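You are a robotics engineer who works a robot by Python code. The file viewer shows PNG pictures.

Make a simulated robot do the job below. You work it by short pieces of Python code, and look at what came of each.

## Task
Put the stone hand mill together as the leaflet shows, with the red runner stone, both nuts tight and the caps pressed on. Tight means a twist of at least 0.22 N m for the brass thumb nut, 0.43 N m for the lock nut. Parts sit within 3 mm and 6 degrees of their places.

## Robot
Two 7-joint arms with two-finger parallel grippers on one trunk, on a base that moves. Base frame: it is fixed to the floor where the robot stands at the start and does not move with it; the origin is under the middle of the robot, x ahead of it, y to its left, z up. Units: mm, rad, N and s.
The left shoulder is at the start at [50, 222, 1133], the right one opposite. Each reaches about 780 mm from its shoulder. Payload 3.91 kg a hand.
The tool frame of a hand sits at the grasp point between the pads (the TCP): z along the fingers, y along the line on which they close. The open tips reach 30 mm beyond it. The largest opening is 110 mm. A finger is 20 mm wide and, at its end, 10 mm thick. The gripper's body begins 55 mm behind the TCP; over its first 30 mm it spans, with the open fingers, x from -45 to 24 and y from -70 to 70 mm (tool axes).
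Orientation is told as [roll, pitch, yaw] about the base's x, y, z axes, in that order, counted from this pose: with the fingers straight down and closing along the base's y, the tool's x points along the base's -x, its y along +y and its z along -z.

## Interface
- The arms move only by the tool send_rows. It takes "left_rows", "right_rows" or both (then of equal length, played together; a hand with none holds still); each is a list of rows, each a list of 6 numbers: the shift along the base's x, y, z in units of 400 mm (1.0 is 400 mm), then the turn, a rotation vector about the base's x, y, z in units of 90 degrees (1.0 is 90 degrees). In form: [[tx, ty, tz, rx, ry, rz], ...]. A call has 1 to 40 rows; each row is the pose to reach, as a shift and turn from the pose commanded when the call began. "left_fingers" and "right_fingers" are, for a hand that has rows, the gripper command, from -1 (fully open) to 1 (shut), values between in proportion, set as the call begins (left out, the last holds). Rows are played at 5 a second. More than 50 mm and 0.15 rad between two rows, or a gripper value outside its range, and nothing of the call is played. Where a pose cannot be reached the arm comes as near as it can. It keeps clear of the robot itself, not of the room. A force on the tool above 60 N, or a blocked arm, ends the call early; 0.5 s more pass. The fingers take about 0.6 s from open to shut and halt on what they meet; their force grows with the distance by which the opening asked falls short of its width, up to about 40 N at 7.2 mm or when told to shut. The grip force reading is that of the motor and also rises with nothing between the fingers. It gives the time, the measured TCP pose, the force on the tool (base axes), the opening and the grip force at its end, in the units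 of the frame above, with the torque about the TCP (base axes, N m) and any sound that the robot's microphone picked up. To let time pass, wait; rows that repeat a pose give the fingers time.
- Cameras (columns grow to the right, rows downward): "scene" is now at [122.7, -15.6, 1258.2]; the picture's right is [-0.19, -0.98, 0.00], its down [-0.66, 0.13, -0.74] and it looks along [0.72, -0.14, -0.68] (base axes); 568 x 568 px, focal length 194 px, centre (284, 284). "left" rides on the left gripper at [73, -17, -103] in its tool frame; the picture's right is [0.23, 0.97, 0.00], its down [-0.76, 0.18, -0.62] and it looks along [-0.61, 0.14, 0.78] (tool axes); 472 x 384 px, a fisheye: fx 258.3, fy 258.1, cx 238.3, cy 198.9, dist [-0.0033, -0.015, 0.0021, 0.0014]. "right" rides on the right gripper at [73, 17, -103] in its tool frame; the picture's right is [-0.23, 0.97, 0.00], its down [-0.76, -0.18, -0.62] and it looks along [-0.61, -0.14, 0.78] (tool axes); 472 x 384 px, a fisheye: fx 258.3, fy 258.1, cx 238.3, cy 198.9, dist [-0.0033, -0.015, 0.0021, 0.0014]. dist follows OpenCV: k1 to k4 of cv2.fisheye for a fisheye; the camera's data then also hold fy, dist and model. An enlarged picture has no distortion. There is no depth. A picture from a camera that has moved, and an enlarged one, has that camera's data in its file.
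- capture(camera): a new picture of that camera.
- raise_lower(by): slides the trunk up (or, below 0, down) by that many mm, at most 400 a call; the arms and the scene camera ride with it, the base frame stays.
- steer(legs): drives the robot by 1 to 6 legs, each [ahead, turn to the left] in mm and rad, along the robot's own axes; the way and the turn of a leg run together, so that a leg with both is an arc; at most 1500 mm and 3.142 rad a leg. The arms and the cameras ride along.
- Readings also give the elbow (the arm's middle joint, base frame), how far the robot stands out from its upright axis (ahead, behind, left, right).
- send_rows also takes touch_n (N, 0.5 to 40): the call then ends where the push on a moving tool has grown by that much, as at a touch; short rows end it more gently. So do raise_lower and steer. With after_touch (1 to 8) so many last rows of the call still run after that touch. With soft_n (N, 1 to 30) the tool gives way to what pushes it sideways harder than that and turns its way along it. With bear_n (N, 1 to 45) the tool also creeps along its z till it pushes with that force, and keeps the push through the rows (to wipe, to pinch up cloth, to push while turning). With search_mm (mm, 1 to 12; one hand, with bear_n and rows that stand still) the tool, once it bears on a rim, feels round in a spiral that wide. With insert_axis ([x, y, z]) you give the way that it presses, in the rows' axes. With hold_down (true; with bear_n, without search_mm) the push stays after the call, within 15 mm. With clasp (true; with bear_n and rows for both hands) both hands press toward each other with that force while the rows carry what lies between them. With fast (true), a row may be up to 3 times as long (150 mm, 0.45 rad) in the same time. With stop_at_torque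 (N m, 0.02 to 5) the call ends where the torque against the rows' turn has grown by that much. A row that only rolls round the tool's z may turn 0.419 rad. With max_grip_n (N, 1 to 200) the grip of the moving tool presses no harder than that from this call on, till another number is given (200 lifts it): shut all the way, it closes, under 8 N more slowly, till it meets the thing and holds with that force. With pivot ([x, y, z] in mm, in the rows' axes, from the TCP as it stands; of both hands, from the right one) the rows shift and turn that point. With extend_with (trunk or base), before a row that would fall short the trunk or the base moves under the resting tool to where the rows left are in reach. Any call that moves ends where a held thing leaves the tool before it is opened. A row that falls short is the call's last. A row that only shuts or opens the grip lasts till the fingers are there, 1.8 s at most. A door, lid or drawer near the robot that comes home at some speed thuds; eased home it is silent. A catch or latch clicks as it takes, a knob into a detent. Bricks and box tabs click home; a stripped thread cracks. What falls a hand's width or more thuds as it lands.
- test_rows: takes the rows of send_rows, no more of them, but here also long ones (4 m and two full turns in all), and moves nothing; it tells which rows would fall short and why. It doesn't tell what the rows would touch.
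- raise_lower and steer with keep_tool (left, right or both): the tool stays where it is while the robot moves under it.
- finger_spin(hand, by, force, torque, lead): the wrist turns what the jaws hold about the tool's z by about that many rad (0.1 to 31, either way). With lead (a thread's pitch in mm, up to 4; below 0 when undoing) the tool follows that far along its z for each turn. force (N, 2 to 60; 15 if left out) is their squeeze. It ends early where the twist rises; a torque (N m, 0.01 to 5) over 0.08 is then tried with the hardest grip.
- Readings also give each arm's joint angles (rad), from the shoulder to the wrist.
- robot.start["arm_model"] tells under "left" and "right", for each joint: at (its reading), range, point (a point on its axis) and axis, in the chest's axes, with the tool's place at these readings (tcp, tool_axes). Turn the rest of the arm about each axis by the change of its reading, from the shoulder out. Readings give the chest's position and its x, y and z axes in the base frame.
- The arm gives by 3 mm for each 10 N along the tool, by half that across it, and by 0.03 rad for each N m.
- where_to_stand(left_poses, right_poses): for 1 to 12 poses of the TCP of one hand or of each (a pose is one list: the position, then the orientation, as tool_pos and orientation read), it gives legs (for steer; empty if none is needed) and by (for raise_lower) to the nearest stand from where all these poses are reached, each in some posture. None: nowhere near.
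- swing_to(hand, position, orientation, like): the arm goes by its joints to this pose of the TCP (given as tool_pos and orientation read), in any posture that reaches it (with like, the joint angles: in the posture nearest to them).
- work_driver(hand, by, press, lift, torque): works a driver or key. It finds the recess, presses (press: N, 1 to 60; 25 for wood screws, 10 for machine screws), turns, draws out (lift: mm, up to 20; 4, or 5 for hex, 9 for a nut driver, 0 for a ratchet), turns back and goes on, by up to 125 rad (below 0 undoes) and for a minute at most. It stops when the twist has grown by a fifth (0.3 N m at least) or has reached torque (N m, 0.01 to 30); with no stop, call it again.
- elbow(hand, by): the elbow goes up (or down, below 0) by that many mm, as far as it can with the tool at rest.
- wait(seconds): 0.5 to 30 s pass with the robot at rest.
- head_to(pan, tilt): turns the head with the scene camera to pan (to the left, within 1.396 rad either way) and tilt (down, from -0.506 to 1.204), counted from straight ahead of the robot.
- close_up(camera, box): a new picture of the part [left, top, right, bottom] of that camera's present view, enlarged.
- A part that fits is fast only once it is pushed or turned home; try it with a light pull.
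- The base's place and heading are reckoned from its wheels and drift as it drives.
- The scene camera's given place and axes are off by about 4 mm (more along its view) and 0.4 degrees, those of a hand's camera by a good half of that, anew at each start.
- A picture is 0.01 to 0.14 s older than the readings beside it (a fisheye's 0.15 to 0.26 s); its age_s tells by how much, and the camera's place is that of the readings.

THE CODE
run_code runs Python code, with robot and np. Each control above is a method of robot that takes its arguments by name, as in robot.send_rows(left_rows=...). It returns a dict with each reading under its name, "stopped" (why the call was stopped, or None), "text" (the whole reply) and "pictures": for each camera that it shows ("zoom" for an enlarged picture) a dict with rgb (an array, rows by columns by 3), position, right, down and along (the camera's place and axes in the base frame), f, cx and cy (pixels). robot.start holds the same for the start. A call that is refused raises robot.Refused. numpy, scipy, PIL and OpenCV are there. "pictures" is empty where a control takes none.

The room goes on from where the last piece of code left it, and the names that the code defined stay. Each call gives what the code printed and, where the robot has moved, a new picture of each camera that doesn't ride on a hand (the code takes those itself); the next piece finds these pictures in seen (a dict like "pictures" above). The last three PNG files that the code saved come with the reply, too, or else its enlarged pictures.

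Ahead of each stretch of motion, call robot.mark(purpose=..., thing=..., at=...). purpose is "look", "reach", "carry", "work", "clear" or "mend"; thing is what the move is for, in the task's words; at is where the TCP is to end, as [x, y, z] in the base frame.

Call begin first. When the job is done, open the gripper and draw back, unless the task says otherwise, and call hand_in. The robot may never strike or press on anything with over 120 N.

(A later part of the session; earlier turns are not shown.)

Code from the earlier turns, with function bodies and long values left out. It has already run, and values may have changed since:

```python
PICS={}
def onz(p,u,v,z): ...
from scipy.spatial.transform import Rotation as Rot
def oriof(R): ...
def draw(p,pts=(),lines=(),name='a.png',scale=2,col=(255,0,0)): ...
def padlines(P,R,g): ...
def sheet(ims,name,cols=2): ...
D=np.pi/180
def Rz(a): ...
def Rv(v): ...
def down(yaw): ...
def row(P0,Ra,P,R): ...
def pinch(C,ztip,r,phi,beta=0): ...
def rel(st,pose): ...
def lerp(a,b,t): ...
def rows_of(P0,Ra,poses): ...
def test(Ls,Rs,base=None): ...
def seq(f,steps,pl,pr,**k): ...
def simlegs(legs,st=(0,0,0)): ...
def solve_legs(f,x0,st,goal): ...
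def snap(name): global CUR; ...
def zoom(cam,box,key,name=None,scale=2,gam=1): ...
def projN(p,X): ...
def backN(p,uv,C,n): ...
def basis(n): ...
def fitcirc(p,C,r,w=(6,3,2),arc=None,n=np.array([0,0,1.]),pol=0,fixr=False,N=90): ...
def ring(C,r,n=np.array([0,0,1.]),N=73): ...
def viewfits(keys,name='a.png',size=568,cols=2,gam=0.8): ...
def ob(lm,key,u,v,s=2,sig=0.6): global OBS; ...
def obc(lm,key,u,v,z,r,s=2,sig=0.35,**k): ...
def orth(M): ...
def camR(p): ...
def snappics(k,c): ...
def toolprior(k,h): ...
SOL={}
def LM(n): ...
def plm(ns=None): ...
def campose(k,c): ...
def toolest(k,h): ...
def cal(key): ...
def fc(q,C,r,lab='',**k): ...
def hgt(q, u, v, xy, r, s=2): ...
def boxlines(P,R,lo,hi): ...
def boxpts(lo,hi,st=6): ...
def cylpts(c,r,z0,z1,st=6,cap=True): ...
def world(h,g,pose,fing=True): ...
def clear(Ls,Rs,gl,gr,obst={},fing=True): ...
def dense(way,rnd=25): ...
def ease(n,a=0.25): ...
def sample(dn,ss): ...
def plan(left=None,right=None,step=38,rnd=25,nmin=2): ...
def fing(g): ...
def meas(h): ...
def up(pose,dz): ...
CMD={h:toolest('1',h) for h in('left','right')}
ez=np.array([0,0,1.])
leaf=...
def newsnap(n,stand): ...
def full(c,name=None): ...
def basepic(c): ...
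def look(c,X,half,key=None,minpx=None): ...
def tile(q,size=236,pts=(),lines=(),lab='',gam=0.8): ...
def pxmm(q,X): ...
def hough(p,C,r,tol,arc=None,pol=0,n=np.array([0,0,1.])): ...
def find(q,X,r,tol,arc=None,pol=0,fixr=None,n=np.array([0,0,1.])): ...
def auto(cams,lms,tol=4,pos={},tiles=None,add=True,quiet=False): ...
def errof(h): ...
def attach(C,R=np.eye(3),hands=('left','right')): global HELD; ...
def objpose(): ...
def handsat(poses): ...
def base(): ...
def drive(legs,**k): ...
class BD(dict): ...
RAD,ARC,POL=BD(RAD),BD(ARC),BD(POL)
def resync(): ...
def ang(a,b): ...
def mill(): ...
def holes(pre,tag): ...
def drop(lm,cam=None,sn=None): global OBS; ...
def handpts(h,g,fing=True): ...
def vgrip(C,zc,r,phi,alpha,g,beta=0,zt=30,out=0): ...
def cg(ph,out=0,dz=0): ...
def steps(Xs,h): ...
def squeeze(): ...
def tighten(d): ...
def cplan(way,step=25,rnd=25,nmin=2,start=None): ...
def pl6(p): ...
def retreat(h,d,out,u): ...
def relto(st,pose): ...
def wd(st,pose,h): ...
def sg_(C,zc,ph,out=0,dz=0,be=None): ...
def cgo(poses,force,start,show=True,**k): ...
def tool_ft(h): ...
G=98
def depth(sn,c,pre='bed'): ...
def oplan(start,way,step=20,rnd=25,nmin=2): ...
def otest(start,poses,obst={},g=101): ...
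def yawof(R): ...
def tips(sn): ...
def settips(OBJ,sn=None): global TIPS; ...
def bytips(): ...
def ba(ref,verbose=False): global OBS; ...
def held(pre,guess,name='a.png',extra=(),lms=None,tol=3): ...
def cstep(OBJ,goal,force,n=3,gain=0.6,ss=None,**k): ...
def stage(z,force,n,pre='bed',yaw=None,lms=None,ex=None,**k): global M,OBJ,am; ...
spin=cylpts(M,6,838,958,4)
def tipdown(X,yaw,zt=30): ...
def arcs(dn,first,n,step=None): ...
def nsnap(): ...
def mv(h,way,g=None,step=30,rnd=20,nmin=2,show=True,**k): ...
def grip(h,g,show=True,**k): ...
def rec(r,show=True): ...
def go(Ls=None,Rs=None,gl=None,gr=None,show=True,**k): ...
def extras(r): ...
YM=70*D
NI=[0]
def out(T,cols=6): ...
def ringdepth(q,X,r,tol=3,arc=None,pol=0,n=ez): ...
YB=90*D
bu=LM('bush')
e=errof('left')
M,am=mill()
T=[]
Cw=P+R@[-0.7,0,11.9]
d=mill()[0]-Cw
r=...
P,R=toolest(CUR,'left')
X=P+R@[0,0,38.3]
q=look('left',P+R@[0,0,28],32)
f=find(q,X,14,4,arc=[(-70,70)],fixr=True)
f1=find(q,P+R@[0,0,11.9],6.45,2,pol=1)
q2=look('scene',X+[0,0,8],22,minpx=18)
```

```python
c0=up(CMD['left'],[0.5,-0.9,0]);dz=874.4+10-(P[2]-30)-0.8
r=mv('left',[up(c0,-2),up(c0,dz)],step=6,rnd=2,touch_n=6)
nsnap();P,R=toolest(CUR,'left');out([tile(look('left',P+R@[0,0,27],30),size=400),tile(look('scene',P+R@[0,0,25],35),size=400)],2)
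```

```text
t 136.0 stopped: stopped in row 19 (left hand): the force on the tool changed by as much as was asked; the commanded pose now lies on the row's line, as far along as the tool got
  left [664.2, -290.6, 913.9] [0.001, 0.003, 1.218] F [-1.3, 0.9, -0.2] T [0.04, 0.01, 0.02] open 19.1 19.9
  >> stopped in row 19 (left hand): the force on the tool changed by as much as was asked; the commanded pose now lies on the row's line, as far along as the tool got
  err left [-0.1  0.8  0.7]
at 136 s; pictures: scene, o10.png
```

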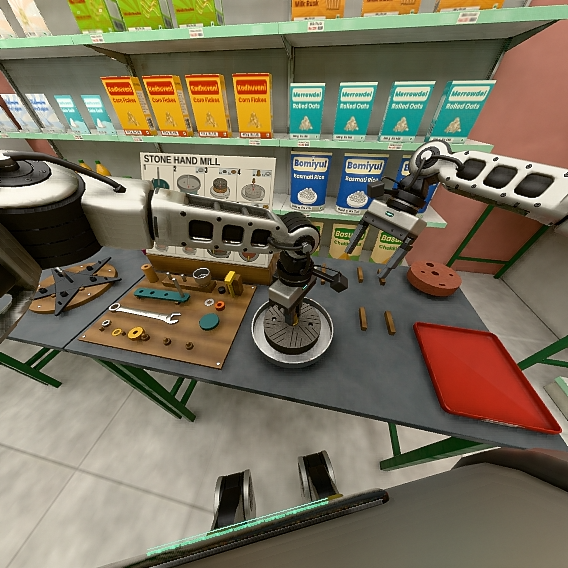

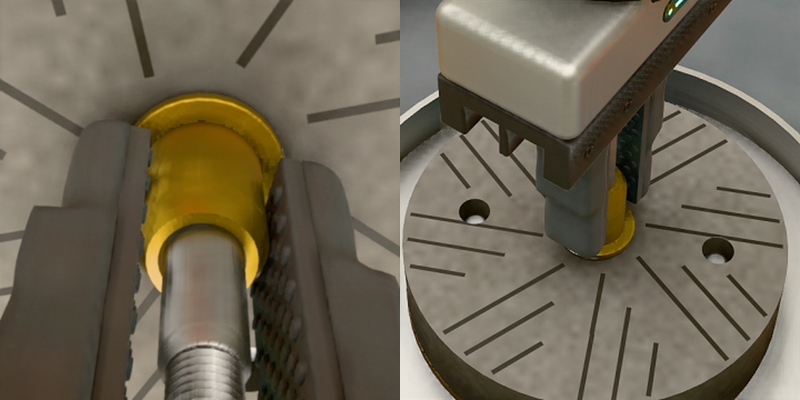

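```python
b,t=base();cur=(b[0],b[1],t);red=LM('redC');print(red,cur)
q=cal('s15') if 's15' in PICS else None
print('right shelf foot',onz(q,430,330,0),onz(q,380,287,0))
robot.mark(purpose='clear',thing='brass bush',at=[640,-190,1015])
grip('left',45,show=False,max_grip_n=200)
goal=vgrip(np.array([668,-262,0]),995,70,112*D,25*D,98,-3*D)
Ls,_=plan(left=[up(CMD['left'],[0,0,25]),up(CMD['left'],[6,22,60]),goal],step=26,rnd=14);print(clear(Ls,None,45,98,{'spin':spin,'leaf':leaf}),goal[0])
r=go(Ls);nsnap();out([tile(look('scene',M+[0,0,895],45),size=500)],1)
legs=[[0,-1.6],[108,0],[40,0.9],[50,0.14]];S3=simlegs(legs,cur);print(np.round(S3,3))
for ph in(86,90,94):
    l,r_=sg_(red,red[2]-14,ph,5,0,3*D);print(ph,wd(S3,l,'left'),wd(S3,r_,'right'))
```

```text
[ 964.51254737 -688.48659429  867.23543927] (np.float64(267.2), np.float64(-375.5), 0.439)
right shelf foot [  702.53658804 -1807.22950285     0.        ] [ 1220.86273293 -1846.10653771     0.        ]
{'hands': (114.8, 0), 'L-spin': (16.4, 2), 'L-leaf': (151.2, 0)} [ 639.98995253 -195.88084732 1017.93158093]
t 140.0 stopped: None
  left [638.8, -196.8, 1016.9] [-0.057, 0.436, 1.932] F [0.1, -0.6, 0.1] T [0.04, 0.03, -0.02] open 45.0 0.0
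  err left [-1.2 -0.9 -1. ]
[ 388.576 -509.274   -0.121]
86 560 549
90 550 560
94 541 571
at 140 s; pictures: scene, o11.png
```

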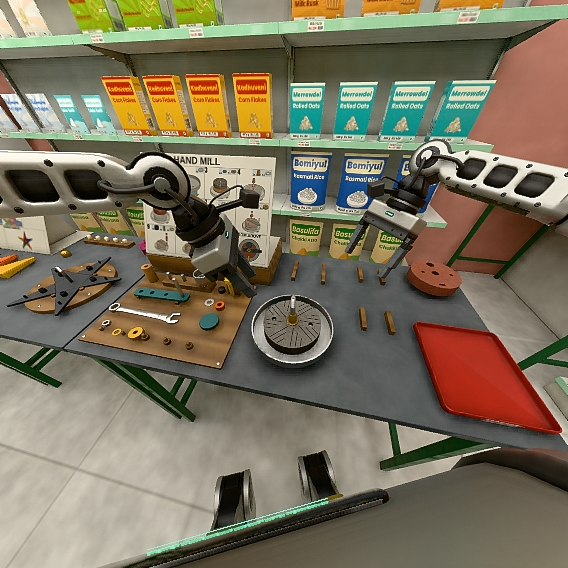

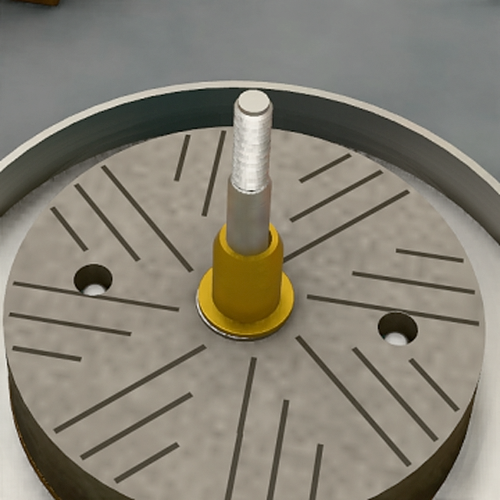

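```python
SHOW=['left','right']
robot.mark(purpose='reach',thing='red runner stone',at=[967,-617,880])
r=drive(legs);print(r['robot x, y, heading']);newsnap('40','40');basepic('left');basepic('right');resync()
T=[];auto(['scene'],['sp','bedN#s','bedF#s','redC','redL','redR','redFeed'],tiles=T,tol=10,quiet=True)
ba('40');print(SOL['T:25']);plm(['sp','redC','redL','redR','redFeed']);out(T,7);out([full('left'),full('right')],2)
```

```text
t 148.6 stopped: None
  left [801.7, -554.7, 1018.2] [-0.055, 0.434, 1.374] F [-0.6, 0.2, 0.9] T [-0.01, 0.0, 0.02] open 45.0 0.0
  right [808.3, -845.3, 1007.8] [0.007, 0.438, -1.391] F [0.3, -0.3, 0.9] T [0.02, -0.04, 0.01] open 97.7 0.1
  err left [-1.4  0.9  0.3]
  err right [ 1.3  1.8 -0.2]
[392.0, -508.5, -0.124]
resync [0.1 1.  0. ]
  scene bedF#s off [-3.6  8.4] d 11.2 med 0.81 REJ
[ 1.42792607 -5.34589132 -0.01226645]
sp [ 662.4 -285.3  957.6] [0.8 0.9 0.4]
redC [ 967.9 -679.3  867.2] [0.8 0.9 0.5]
redL [ 965.1 -643.3  867.4] [0.8 0.9 0.5]
redR [ 971.6 -725.4  867. ] [1.1 0.9 0.7]
redFeed [1013.9 -675.9  867.2] [0.9 0.9 0.5]
at 149 s; pictures: scene, o12.png, o13.png
```

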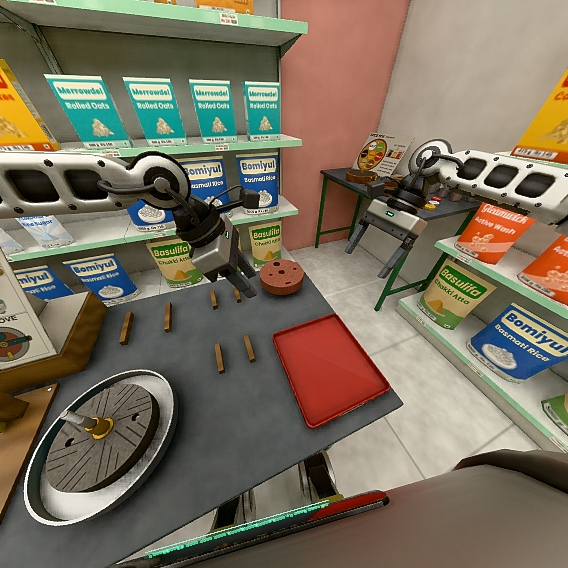

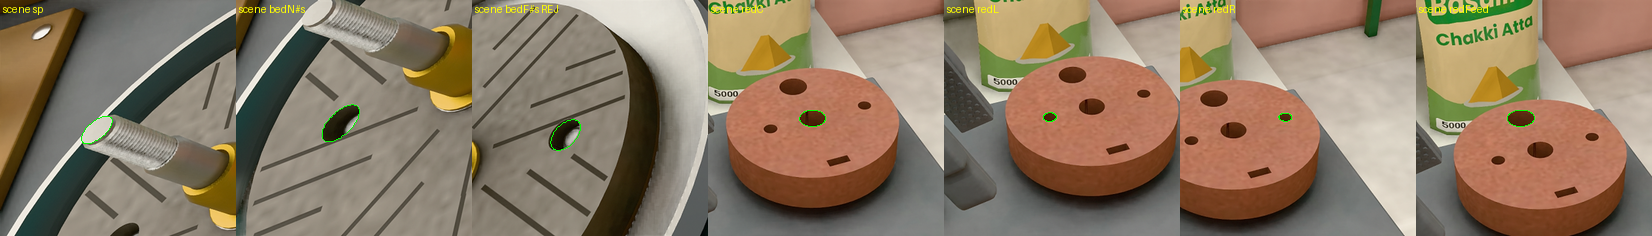

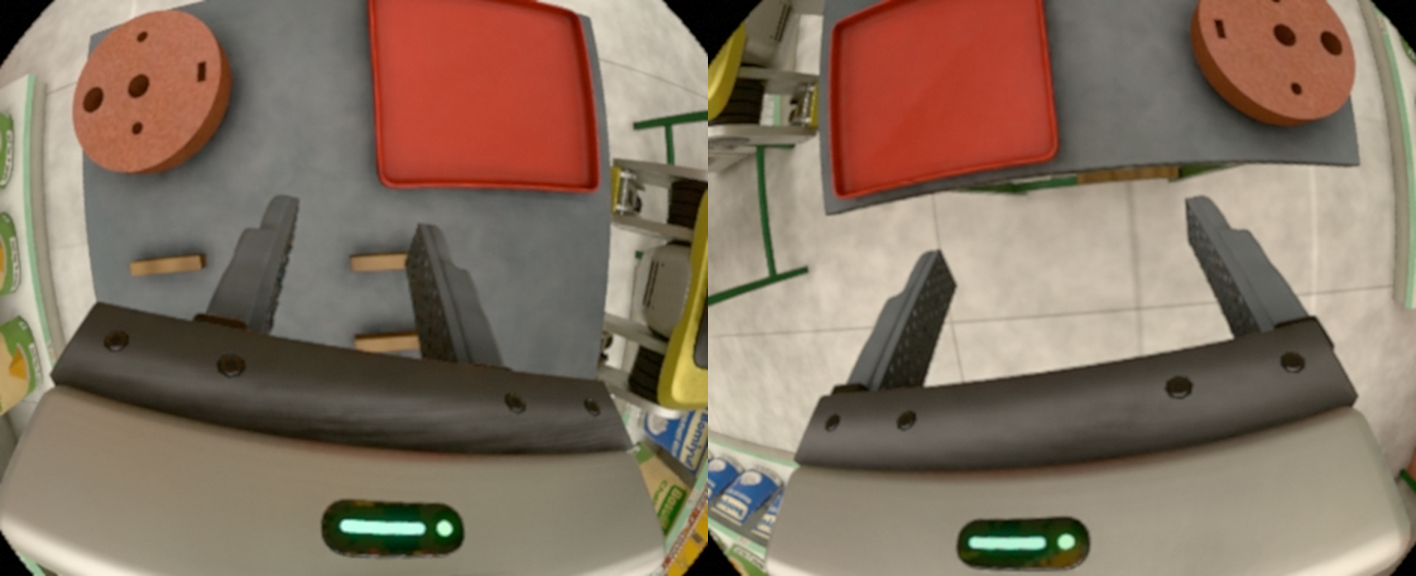

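```python
T=[];auto(['left','right'],['redC','redL','redR','redFeed'],tiles=T,quiet=True);ba('40')
red=LM('redC');ar=ang(LM('redR'),LM('redL'))-np.pi/2;print(red,ar/D,[(k,(Rz(-ar)@(LM(k)-red)).round(1)) for k in('redL','redR','redFeed','redSlot')])
RL_={'redC':[0,0,0],'redL':[0,36,0],'redR':[0,-46,0],'redFeed':[46,0,0]}
b,t=base();Q=Rz(t);cur=(b[0],b[1],t);M,am=mill();PH=88;BE=2.5*D;zc=red[2]-15;redpts=cylpts(red,70,835,867.2,2)
hv=sg_(red,zc,PH,6,27);hi=sg_(red,zc,PH,22,75);print(wd(cur,hv[0],'left'),wd(cur,hv[1],'right'))
Ls,Rs=plan([hi[0],hv[0]],[hi[1],hv[1]],step=26)
LEG=[[-110,0.72]];P3=simlegs(LEG,cur)
tl=[(cur,red,zc,0),(cur,red+[-20,0,0],zc+60,0),(cur,(830,-560),990,-30),(P3,M,990,0),(P3,M,890,0)]
X=[[relto(s_,p) for p in sg_(C,z,PH+ro,-6)] for s_,C,z,ro in tl]
print(len(Ls),clear(Ls,Rs,G,G,{'red':redpts}));t_=test(Ls+[x[0] for x in X],Rs+[x[1] for x in X],CMD);print(t_)
if t_.startswith('every'):
    r=go(Ls,Rs,G,G);print(r['left_joint angles'],r['right_joint angles'],r['left_elbow'],r['right_elbow'])
    nsnap();T=[];auto(['left','right'],['redC','redL','redR','redFeed'],tiles=T,quiet=True);auto(['scene'],['sp','bedN#s'],tiles=T,quiet=True);ba('40');out(T,8);plm(['redC'])
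    for h in CMD: print(h,errof(h).round(1))
```

```text
[ 968.57174821 -678.58207907  867.34605877] 4.360035013047291 [('redL', array([-0.1, 36.1,  0.1])), ('redR', array([ -0.1, -46. ,   0. ])), ('redFeed', array([46.1, -0.1,  0. ])), ('redSlot', array([-55.4,   0.3,   0.2]))]
549 553
12 {'hands': (68.9, 11), 'L-red': (10.8, 11), 'R-red': (10.9, 11)}
every row is in reach
t 151.4 stopped: None
  left [970.5, -600.8, 901.6] [-0.049, 0.437, 1.521] F [-0.7, 0.9, 0.7] T [0.02, 0.02, 0.01] open 98.5 0.1
  right [966.0, -756.1, 901.2] [0.056, 0.437, -1.574] F [-0.6, 0.0, -0.5] T [-0.03, 0.04, -0.02] open 97.7 0.0
  err left [ 0.2  0.  -0.7]
  err right [ 1.1  0.2 -1.1]
[1.538, 0.11, -1.752, 0.855, -1.178, 1.07, -0.848] [1.485, 0.464, -1.616, 0.819, -1.147, 1.311, -1.398] [763.7, -318.3, 1116.5] [672.4, -884.2, 1106.5]
redC [ 968.3 -678.5  867.4] [0.3 0.3 0.4]
left [-0.1 -0.5 -0.6]
right [ 1.4  0.5 -0.4]
at 151 s; pictures: scene, o14.png
```

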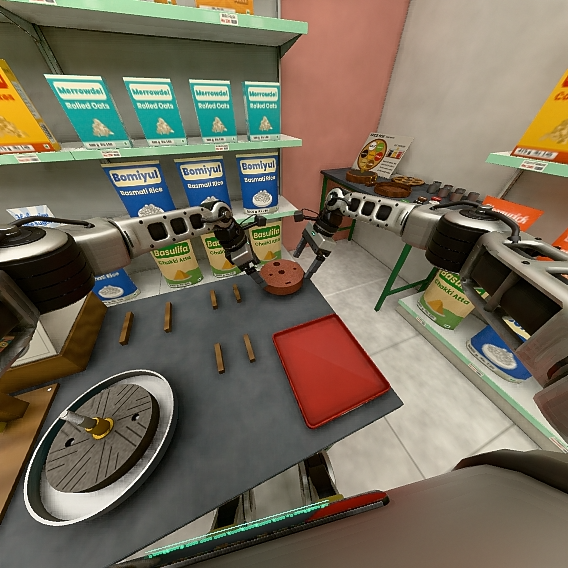

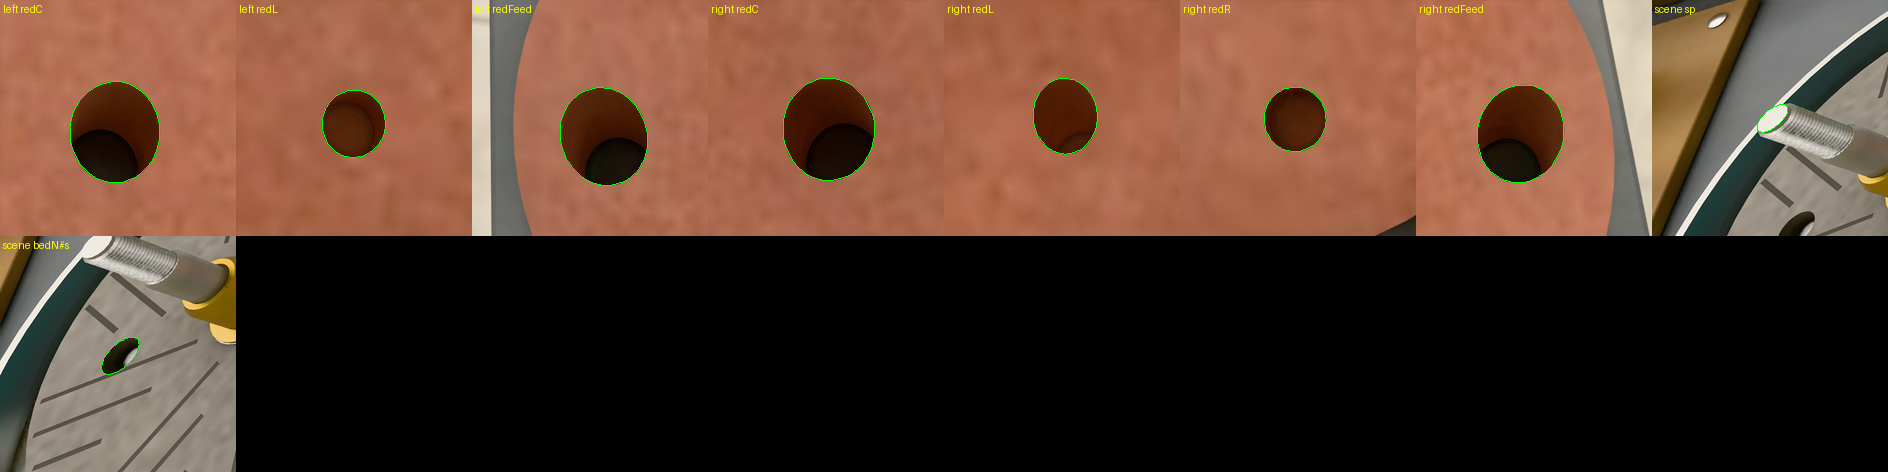

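```python
red=LM('redC');zc=red[2]-15;eL,eR=errof('left'),errof('right');OBJ=(red.copy(),Rz(ar))
w=[sg_(red,zc,PH,4,2),sg_(red,zc,PH,0.0,0)]
Ls,Rs=plan([up(x[0],-eL) for x in w],[up(x[1],-eR) for x in w],step=7,rnd=3)
r=go(Ls,Rs,show=False);squeeze()
robot.mark(purpose='carry',thing='red runner stone',at=[666,-215,920])
r=cgo([OBJ]*5+[up(OBJ,z) for z in(1.5,4,7,9,9)],35,OBJ);print(tool_ft('left'),tool_ft('right'))
nsnap();basepic('left');basepic('right')
_held=held
def held(*a,**k):
    NI[0]+=1;k['name']='o%d.png'%NI[0];return _held(*a,**k)
OBJ=held('red',up(OBJ,[3,0,5]),lms=RL_,tol=5);settips(OBJ)
```

```text
squeeze -0.6 0.1 net [ 0.7 -0.7 -0.5]
t 155.2 stopped: None
  left [974.6, -612.0, 877.1] [-0.041, 0.375, 1.515] F [-1.9, 34.2, -7.3] T [0.98, -0.02, -0.51] open 100.2 13.4
  right [966.9, -747.5, 880.5] [0.053, 0.384, -1.598] F [2.0, -33.6, -4.4] T [-0.92, 0.0, -0.05] open 100.6 11.7
  >> stops so far: 1
squeeze 34.0 33.4 net [  0.1   0.6 -11.7]
(array([-34.3,   3.6,  -5.8]), array([-112.,   12.,  466.])) (array([-32.7,   3.4,  -8.3]), array([ 59., -21., -45.]))
held [ 971.64 -680.    870.59] yaw 4.49 tilt deg [-0.29  1.26] n 7 res 3.1 | tips below top [18.5 15.3 12.8 17.2]
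at 155 s; pictures: scene, o15.png
```

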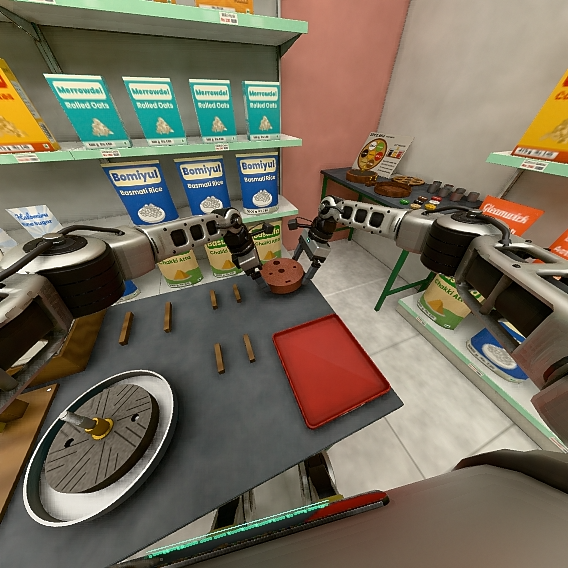

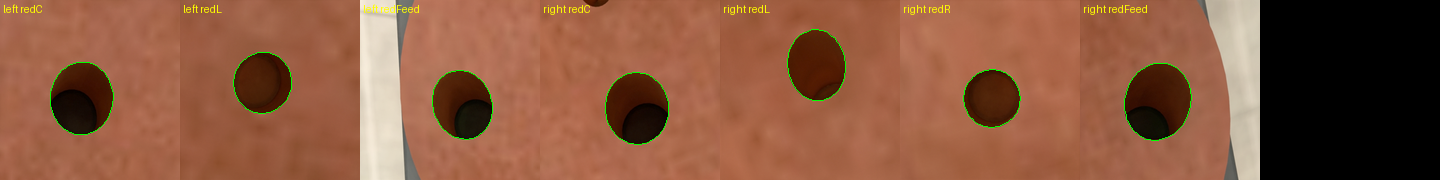

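```python
def cgo(poses,force,start,show=True,**k):
    u=meas('left')[0]-meas('right')[0];u/=np.linalg.norm(u)
    rows=rows_of(*start,poses);pv=[float(v) for v in start[0]-(meas('right')[0]+14.5*u)]
    r=rec(robot.send_rows(left_rows=rows,right_rows=rows,pivot=pv,clasp=True,bear_n=force,**k),show);extras(r)
    for h in CMD: CMD[h]=meas(h)
    squeeze();return r
M,am=mill();goal=relto(P3,(M+[0,0,1013],Rz(am+np.pi/2)));print(goal[0],yawof(goal[1])/D)
y0=yawof(OBJ[1]);st=(OBJ[0],Rz(y0))
poses=oplan(st,[(st[0]+[-10,3,38],st[1]),(st[0]+[-70,50,122],Rz(y0-12*D)),goal],step=17)
if otest(st,poses,{'spin':cylpts(M,6,838,958,4)}):
    r=cgo(poses,35,st);print(r['left_joint angles'],r['right_joint angles'],r['left_elbow'],r['right_elbow'])
    nsnap();basepic('left');basepic('right');OBJ=held('red',bytips(),lms=RL_,extra=[('scene',['sp'])]);settips(OBJ)
```

```text
[ 838.32716024 -568.7830941  1013.        ] -36.94524590902942
26 {'hands': (33.1, 0), 'L-spin': (256.2, 25), 'R-spin': (289.8, 25)}
every row is in reach
t 160.8 stopped: None
  left [877.8, -511.7, 1025.3] [-0.043, 0.385, 0.829] F [25.3, 23.6, -3.7] T [0.75, -0.51, 0.26] open 100.6 14.2
  right [787.3, -612.3, 1019.1] [0.047, 0.369, -2.296] F [-26.5, -24.3, -8.9] T [-0.82, 0.58, 0.16] open 100.9 16.0
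squeeze 34.5 35.8 net [ -1.2  -0.7 -12.6]
[1.733, 0.442, -1.592, 1.339, -1.082, 1.503, -1.283] [1.89, 0.646, -1.695, 2.061, -1.522, 1.201, 0.483] [754.0, -221.6, 1178.3] [631.7, -927.3, 1206.4]
held [ 832.72 -564.56 1012.58] yaw -34.7 tilt deg [-3.25 -3.02] n 7 res 1.1 | tips below top [17.2 13.9 12.4 16.2]
at 161 s; pictures: scene, o16.png
```

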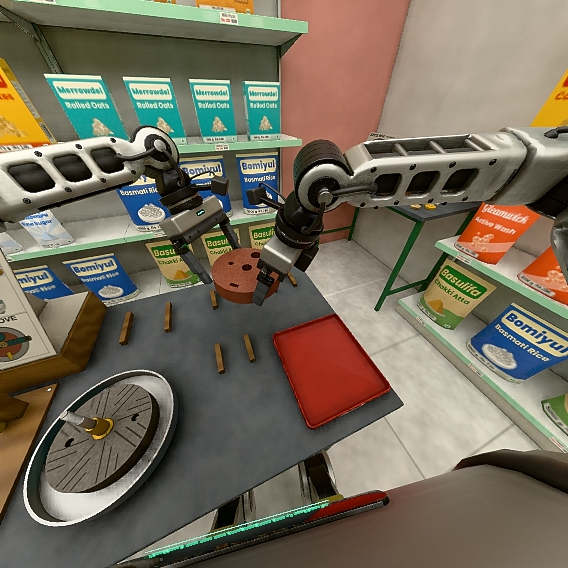

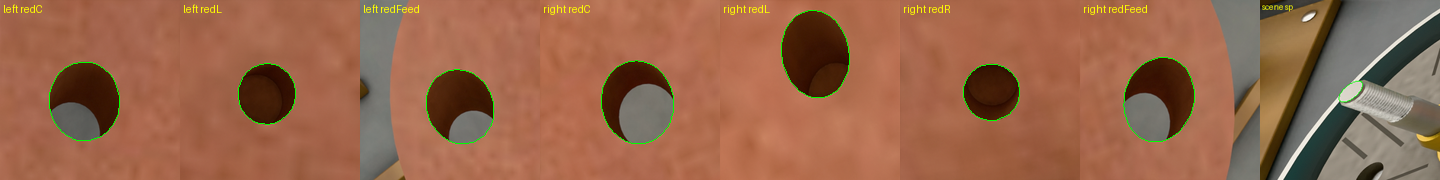

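```python
r=drive(LEG);print(r['robot x, y, heading']);squeeze();newsnap('45','45');basepic('left');basepic('right')
T=[];auto(['scene'],['wash1','wash2','orange','post','thumb','pin1','hole3','bedN#s','bedF#s'][1:],tiles=T,tol=9,quiet=True)
ba('45');print(SOL['T:40']);out(T,8);out([full('left'),full('right')],2)
```

```text
t 163.2 stopped: None
  left [656.8, -219.8, 1025.5] [-0.041, 0.385, 1.54] F [3.0, 34.6, -3.6] T [0.94, -0.05, 0.14] open 100.6 14.0
  right [652.6, -356.0, 1019.1] [0.046, 0.372, -1.588] F [-3.2, -35.7, -8.0] T [-1.07, 0.07, 0.16] open 100.9 16.2
  err left [-0.6  0.8  0.2]
  err right [-2.2 -0.2  0. ]
[288.2, -536.2, 0.59]
squeeze 34.6 35.8 net [ -0.2  -1.1 -11.6]
  scene pin1 off [ 4.7 -3. ] d 8.4 med 0.31 REJ
[-1.52520957  3.10611349  0.00618593]
at 163 s; pictures: scene, o17.png, o18.png
```

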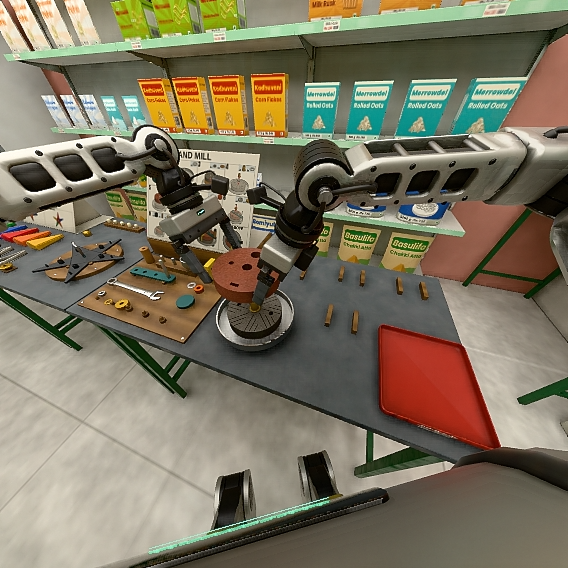

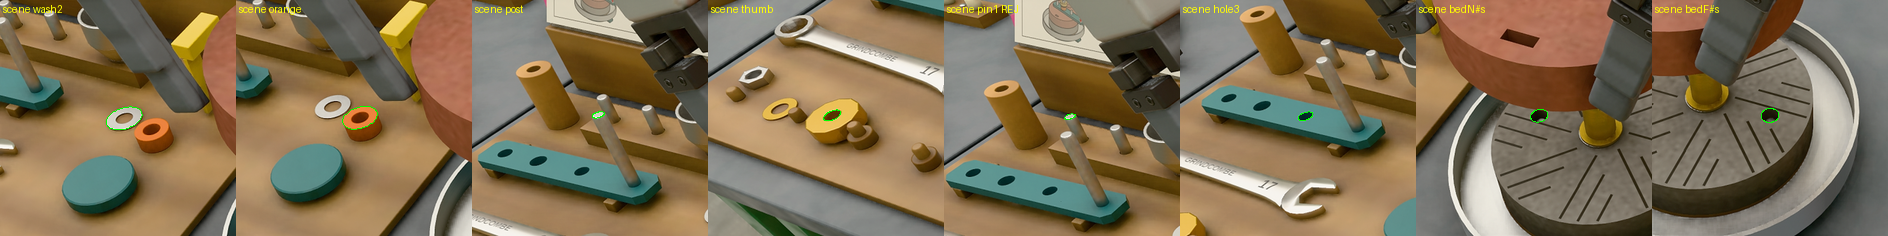

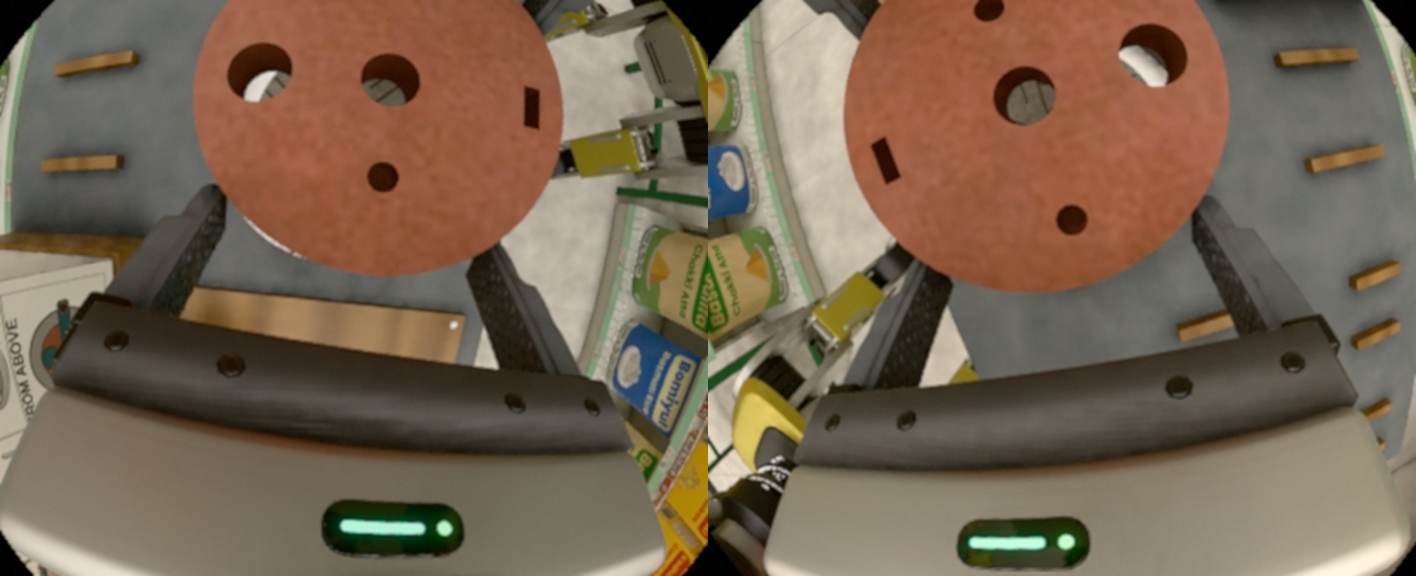

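```python
EX=[('scene',['bedF#s','orange','post','hole3']),('left',['rivBR'])]
OBJ=held('red',bytips(),extra=EX,lms=RL_);M,am=mill();print(M,am/D+90)
stage(999,35,6,pre='red',yaw=am+np.pi/2,lms=RL_,ex=EX[:1])
```

```text
held [ 655.82 -289.62 1013.48] yaw 5.97 tilt deg [-0.42 -4.29] n 7 res 2.5 | tips below top [16.7 13.5 12.6 16.4]
[ 665.49090278 -288.57278632    0.        ] 3.9481261228681745
t 164.9 stopped: None
  left [667.3, -218.5, 1008.0] [-0.038, 0.385, 1.509] F [6.2, 33.4, -5.5] T [0.96, 0.03, 0.3] open 100.6 14.8
  right [659.2, -354.7, 1007.8] [0.041, 0.381, -1.621] F [-6.1, -34.2, -6.2] T [-0.97, -0.03, 0.21] open 101.0 16.2
squeeze 33.7 34.5 net [  0.1  -0.8 -11.7]
held [ 664.4  -287.62  998.37] yaw 4.0 tilt deg [-0.26 -0.8 ] n 7 res 4.8 | tips below top [16.5 13.4 12.  15.5]
off [-0.84  0.78]
at 165 s; pictures: scene, o19.png, o20.png
```

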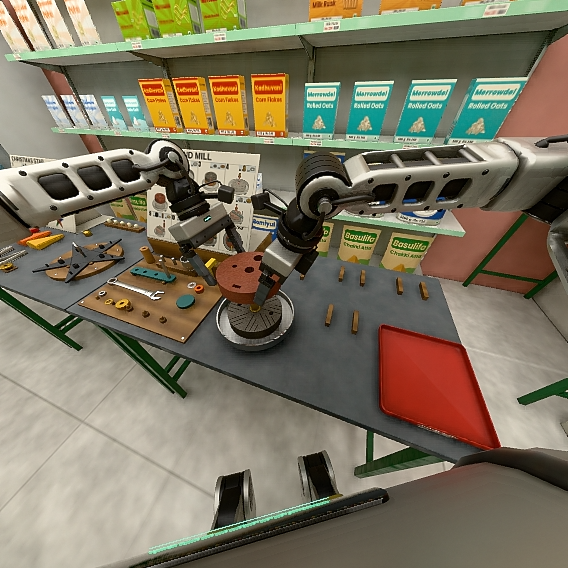

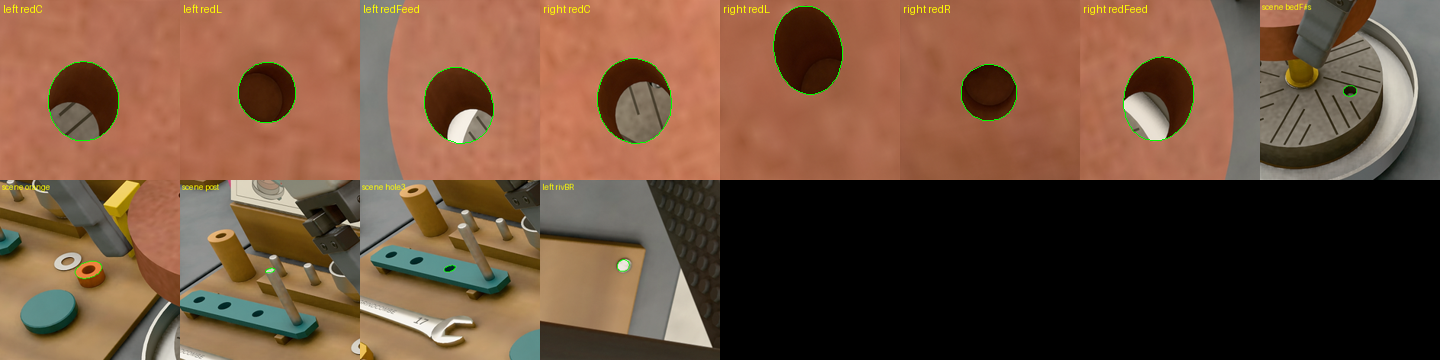

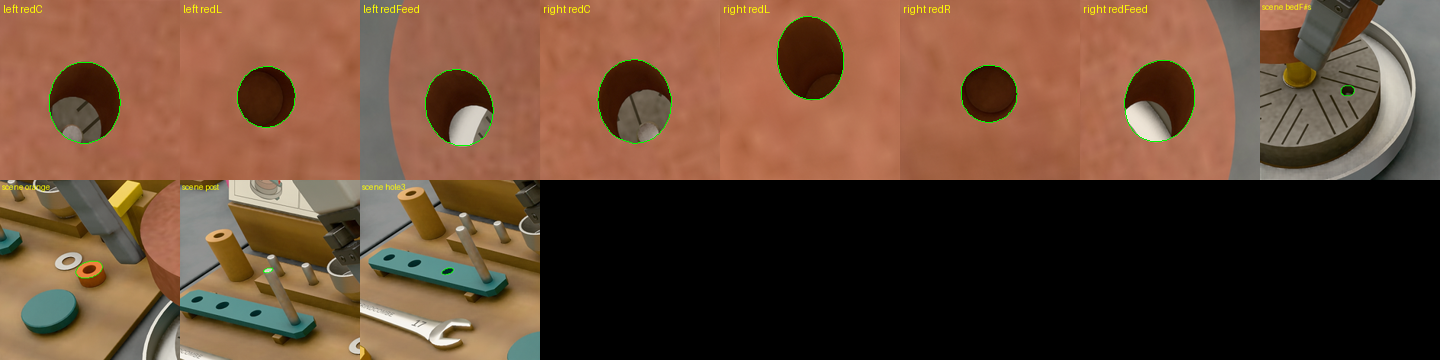

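```python
EX2=[('scene',['orange','post','hole3']),('left',['sp']),('right',['sp'])]
stage(940,35,10,pre='red',yaw=am+np.pi/2,lms=RL_,ex=EX2)
```

```text
t 167.5 stopped: None
  left [668.2, -221.5, 947.8] [-0.028, 0.382, 1.507] F [4.7, 35.0, -5.0] T [0.91, -0.06, 0.11] open 100.6 14.4
  right [659.3, -356.7, 950.5] [0.033, 0.376, -1.631] F [-4.3, -34.9, -6.2] T [-1.01, 0.1, 0.24] open 101.0 16.0
squeeze 35.2 35.1 net [  0.4   0.1 -11.2]
held [ 666.05 -289.5   939.96] yaw 3.68 tilt deg [ 0.44 -0.17] n 7 res 1.7 | tips below top [17.  13.6 12.4 16.3]
off [ 1.71 -1.11]
at 167 s; pictures: scene, o21.png
```

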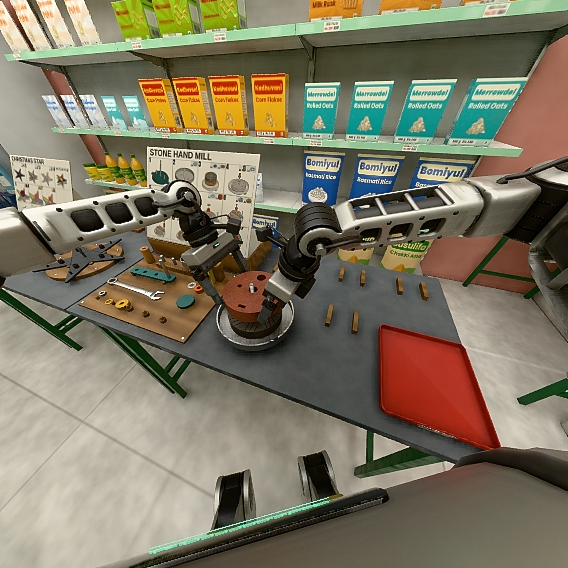

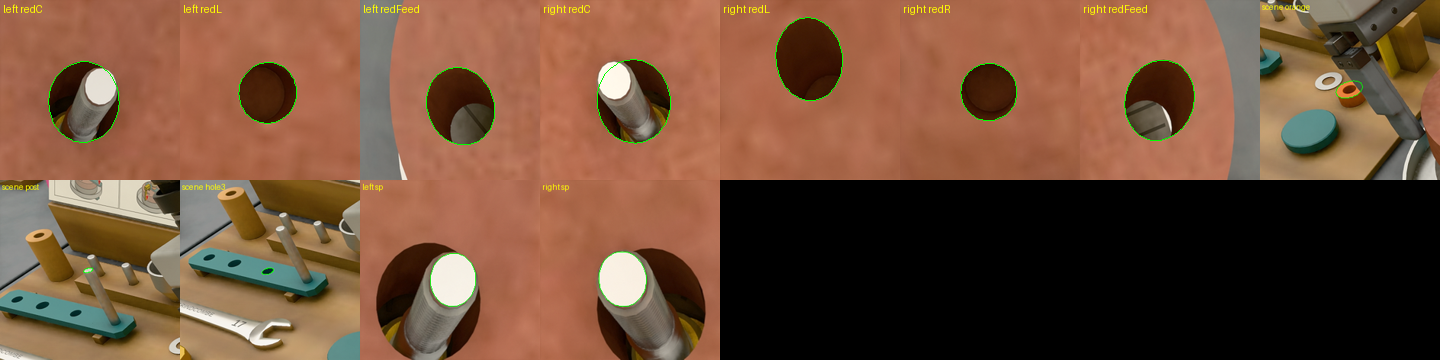

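```python
def cstep(OBJ,goal,force,n=3,gain=0.6,ss=None,lead=1,**k):
    C,R=OBJ;Cg,Rg=goal;X=tips(CUR);mid={'left':X[:2].mean(0),'right':X[2:].mean(0)}
    u=mid['left']-mid['right'];u[2]=0;u/=np.linalg.norm(u);v=Rot.from_matrix(Rg@R.T).as_rotvec();tg=np.cross(ez,u)
    vh=v-tg*(v@tg);vo=vh+gain*tg*(v@tg);kw={};ss=ease(n,.3) if ss is None else ss;dz=ez*(Cg[2]-C[2])
    for h in mid:
        d=Cg+Rv(vo)@(mid[h]-C)-mid[h]+(Rv(vh)-np.eye(3))@(meas(h)[0]-mid[h]-14*u*(1 if h=='left' else -1))-dz
        kw[h+'_rows']=[[float(a) for a in np.r_[(d*min(1,s*lead)+dz*s)/400,vh*min(1,s*lead)/(np.pi/2)]] for s in ss]
    r=rec(robot.send_rows(clasp=True,bear_n=force,**kw,**k))
    for h in CMD: CMD[h]=meas(h)
    squeeze();return r
EX2=[('scene',['post','hole3']),('left',['sp']),('right',['sp'])]
stage(925,35,7,pre='red',yaw=am+np.pi/2,lms=RL_,ex=EX2,lead=8)
```

```text
t 169.2 stopped: None
  left [666.8, -219.3, 934.0] [-0.035, 0.381, 1.511] F [5.4, 34.7, -6.8] T [0.92, -0.02, 0.16] open 100.7 15.1
  right [658.8, -353.0, 934.6] [0.041, 0.372, -1.621] F [-4.5, -34.7, -6.6] T [-0.99, 0.06, 0.25] open 101.0 16.5
squeeze 35.0 34.9 net [  0.9   0.  -13.4]
held [ 664.29 -287.79  925.92] yaw 4.04 tilt deg [-0.08 -0.07] n 7 res 4.4 | tips below top [17.9 14.7 13.5 17.2]
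off [0.07 0.31]
at 169 s; pictures: scene, o22.png
```

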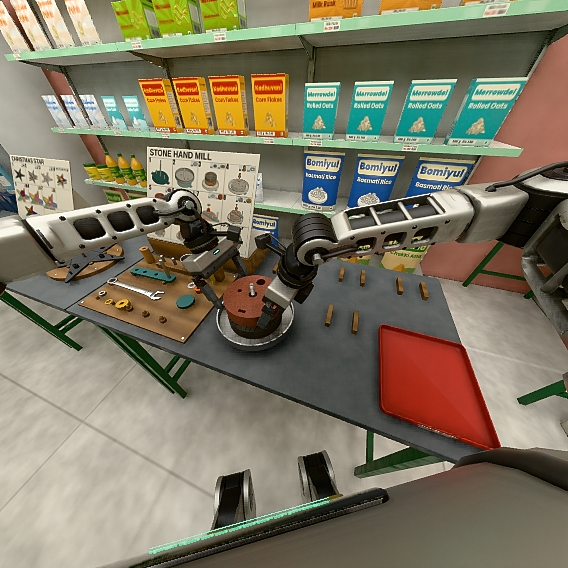

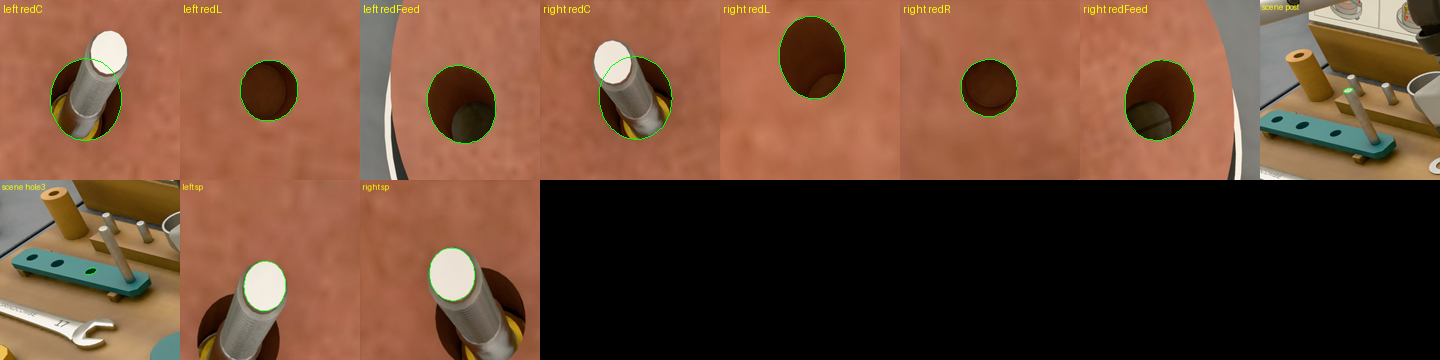

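```python
stage(904.5,35,7,pre='red',yaw=am+np.pi/2,lms=RL_,ex=EX2[:1])
```

```text
t 170.9 stopped: None
  left [665.6, -219.3, 913.6] [-0.037, 0.382, 1.508] F [4.4, 34.3, -4.1] T [0.93, -0.08, 0.14] open 100.7 14.8
  right [658.2, -354.0, 914.6] [0.041, 0.372, -1.623] F [-4.9, -35.7, -3.6] T [-0.97, 0.06, 0.18] open 101.0 16.9
squeeze 34.5 35.9 net [-0.5 -1.4 -7.7]
held [ 663.42 -287.54  906.23] yaw 3.93 tilt deg [ 0.11 -0.35] n 7 res 6.6 | tips below top [18.9 15.2 14.  18. ]
off [-0.79  0.56]
at 171 s; pictures: scene, o23.png
```

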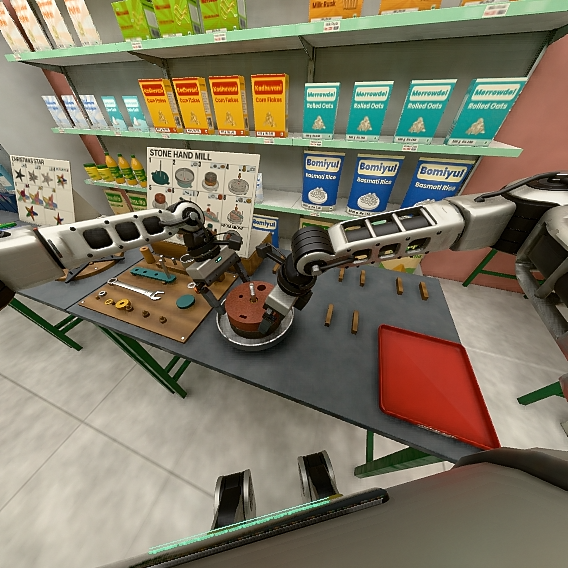

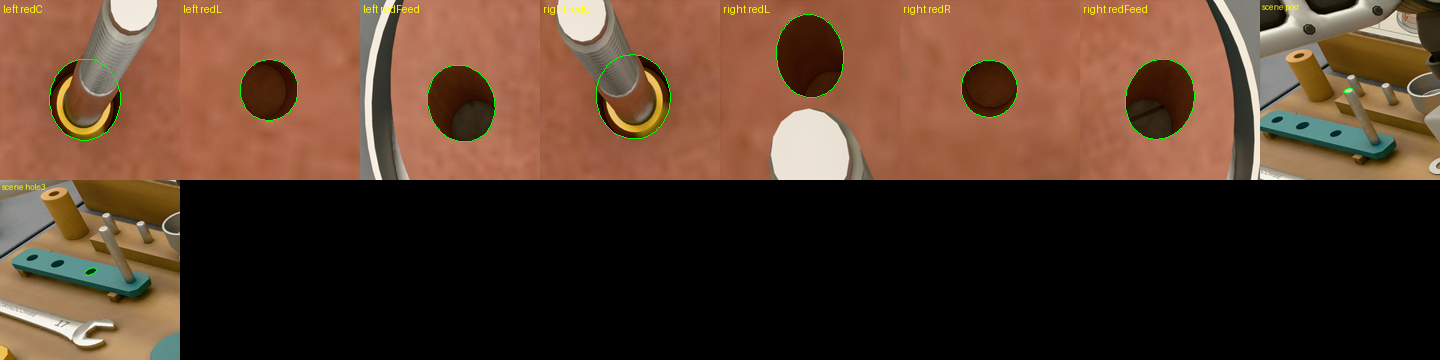

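```python
robot.mark(purpose='clear',thing='red runner stone',at=[668,-170,1010])
rows=[[0,0,z/400,0,0,0] for z in(-1.5,-2.2,-2.2,-2.2,-2.2,-2.2)]
r=rec(robot.send_rows(left_rows=rows,right_rows=rows,clasp=True,bear_n=3));squeeze()
nsnap();basepic('left');basepic('right');OBJ=held('red',OBJ,lms=RL_,extra=EX2[:1])
plm(['hole1','hole2','hole3','post','pin1','pin2','handle','nut','bwash','thumb','orange','wash2','sp'])
```

```text
t 172.5 stopped: stopped in row 6 (right hand): the held thing left the tool; the commanded pose is now the measured one
  left [667.0, -219.0, 912.4] [-0.043, 0.415, 1.491] F [0.1, 1.1, 0.4] T [0.03, 0.0, -0.01] open 98.2 0.7
  right [658.2, -359.9, 916.8] [0.048, 0.427, -1.617] F [-0.4, 0.1, -0.5] T [0.0, -0.03, -0.02] open 98.1 0.1
squeeze 1.1 -0.1 net [-0.3  1.2 -0.1]
held [ 663.35 -290.62  904.97] yaw 6.09 tilt deg [ 0.1  -0.35] n 3 res 0.1 | tips below top [18.  13.9  8.5 13.1]
sp [ 664.3 -288.2  957.7] [0.2 0.2 0.4]
pin1 [745.5 133.9 870.8] [0.6 0.5 0.6]
pin2 [748.9  83.9 870.8] [0.4 0.4 0.5]
post [687.   46.3 915.2] [0.4 0.4 0.4]
hole1 [672.6 181.4 845.8] [1.1 0.6 1. ]
hole2 [676.  145.7 846. ] [1.1 0.5 1. ]
hole3 [681.5 100.2 845.4] [0.4 0.4 0.4]
handle [740.4 203.7 885.6] [1.5 0.7 1.1]
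thumb [551.8  86.9 842.3] [0.4 0.4 0.5]
bwash [545.4 148.  829.2] [0.7 0.5 0.8]
nut [558.8 193.4 835.4] [0.8 0.6 0.9]
orange [689.6 -70.1 841.5] [0.3 0.3 0.4]
wash2 [700.  -27.8 828.9] [0.3 0.3 0.4]
at 173 s; pictures: scene, o24.png
```

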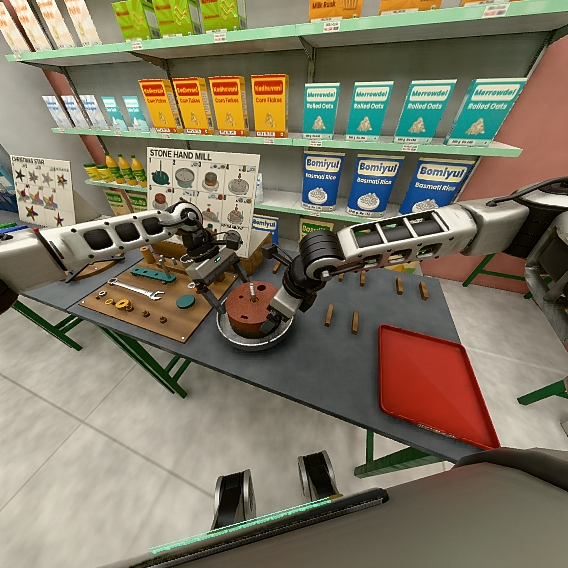

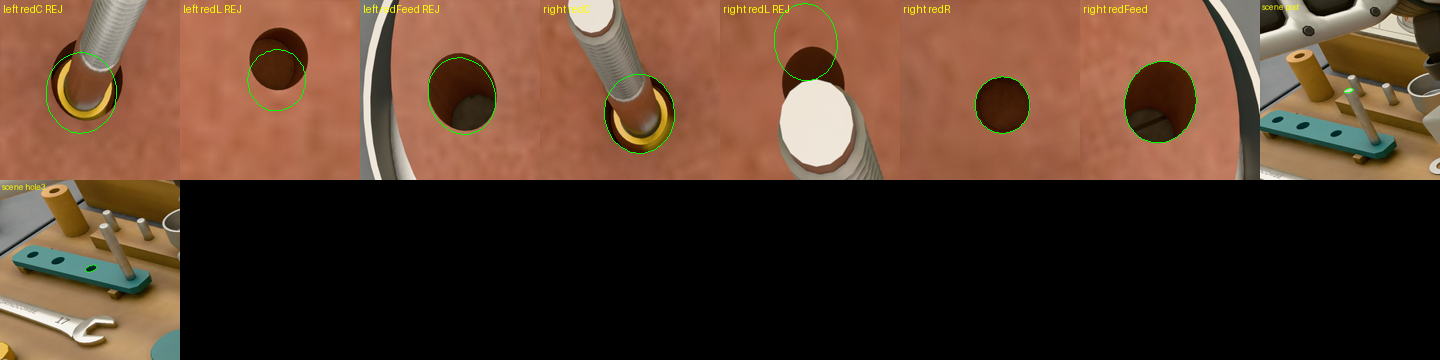

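```python
for k in RL_: drop(k+'#'+CUR)
for h in CMD: CMD[h]=toolest(CUR,h)
b,t=base();Q=Rz(t);cur=(b[0],b[1],t);u=CMD['left'][0]-CMD['right'][0];u[2]=0;u/=np.linalg.norm(u)
gl=(b+Q@np.array([470,250,1015.]),down(t+35*D))
WL=[up(CMD['left'],u*3+[0,0,10]),up(CMD['left'],u*16+[0,0,45]),gl]
WR=[up(CMD['right'],-u*3+[0,0,10]),up(CMD['right'],-u*16+[0,0,45]),up(CMD['right'],-u*150+[25,0,100])]
go([CMD['left']],[CMD['right']],106,106,show=False)
Ls,Rs=plan(WL,WR,step=28,rnd=10)
run=cylpts(M,70,874,906.3,2);spin=cylpts(M,6,838,958,4)
print(len(Ls),clear(Ls,Rs,106,106,{'run':run,'spin':spin,'leaf':leaf}));t_=test(Ls,Rs,CMD);print(t_)
if t_.startswith('every'):
    r=go(Ls,Rs);nsnap()
    R_=Rz(6*D);pos={k+'#m':M+[0,0,906.3]+R_@np.array(v) for k,v in RL_.items() if k!='redC'}
    T=[];auto(['scene'],list(pos)+['sp','orange','wash2'],pos=pos,tiles=T);out(T);out([tile(look('scene',M+[0,0,890],110),size=600)],1)
```

```text
14 {'hands': (53.8, 0), 'L-run': (2.2, 0), 'R-run': (3.9, 0), 'L-spin': (66.1, 0), 'R-spin': (67.8, 0), 'L-leaf': (95.1, 0), 'R-leaf': (193.1, 0)}
every row is in reach
t 176.6 stopped: None
  left [538.1, -66.0, 1014.8] [-0.003, 0.004, 1.204] F [-0.2, -0.9, 0.1] T [0.03, -0.01, -0.01] open 106.1 0.1
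  right [672.9, -509.1, 1015.7] [0.048, 0.427, -1.615] F [0.1, 0.7, -0.6] T [0.01, -0.01, -0.02] open 105.7 0.1
  err left [-0.3  0.6 -0.2]
  err right [ 0.2  0.9 -1.3]
  scene redL#m off [-1.  -2.1] d 10.7 med 0.06 
  scene redR#m off [-1.  -1.8] d 10.7 med 0.07 
  scene redFeed#m off [-1.1 -2. ] d 23.2 med 0.08 
  scene sp off [0.  0.1] d 7.9 med 0.12 
  scene orange off [-0.1  0.1] d 26.0 med 0.1 
  scene wash2 off [-0.   0.1] d 27.9 med 0.18
at 177 s; pictures: scene, o25.png, o26.png
```

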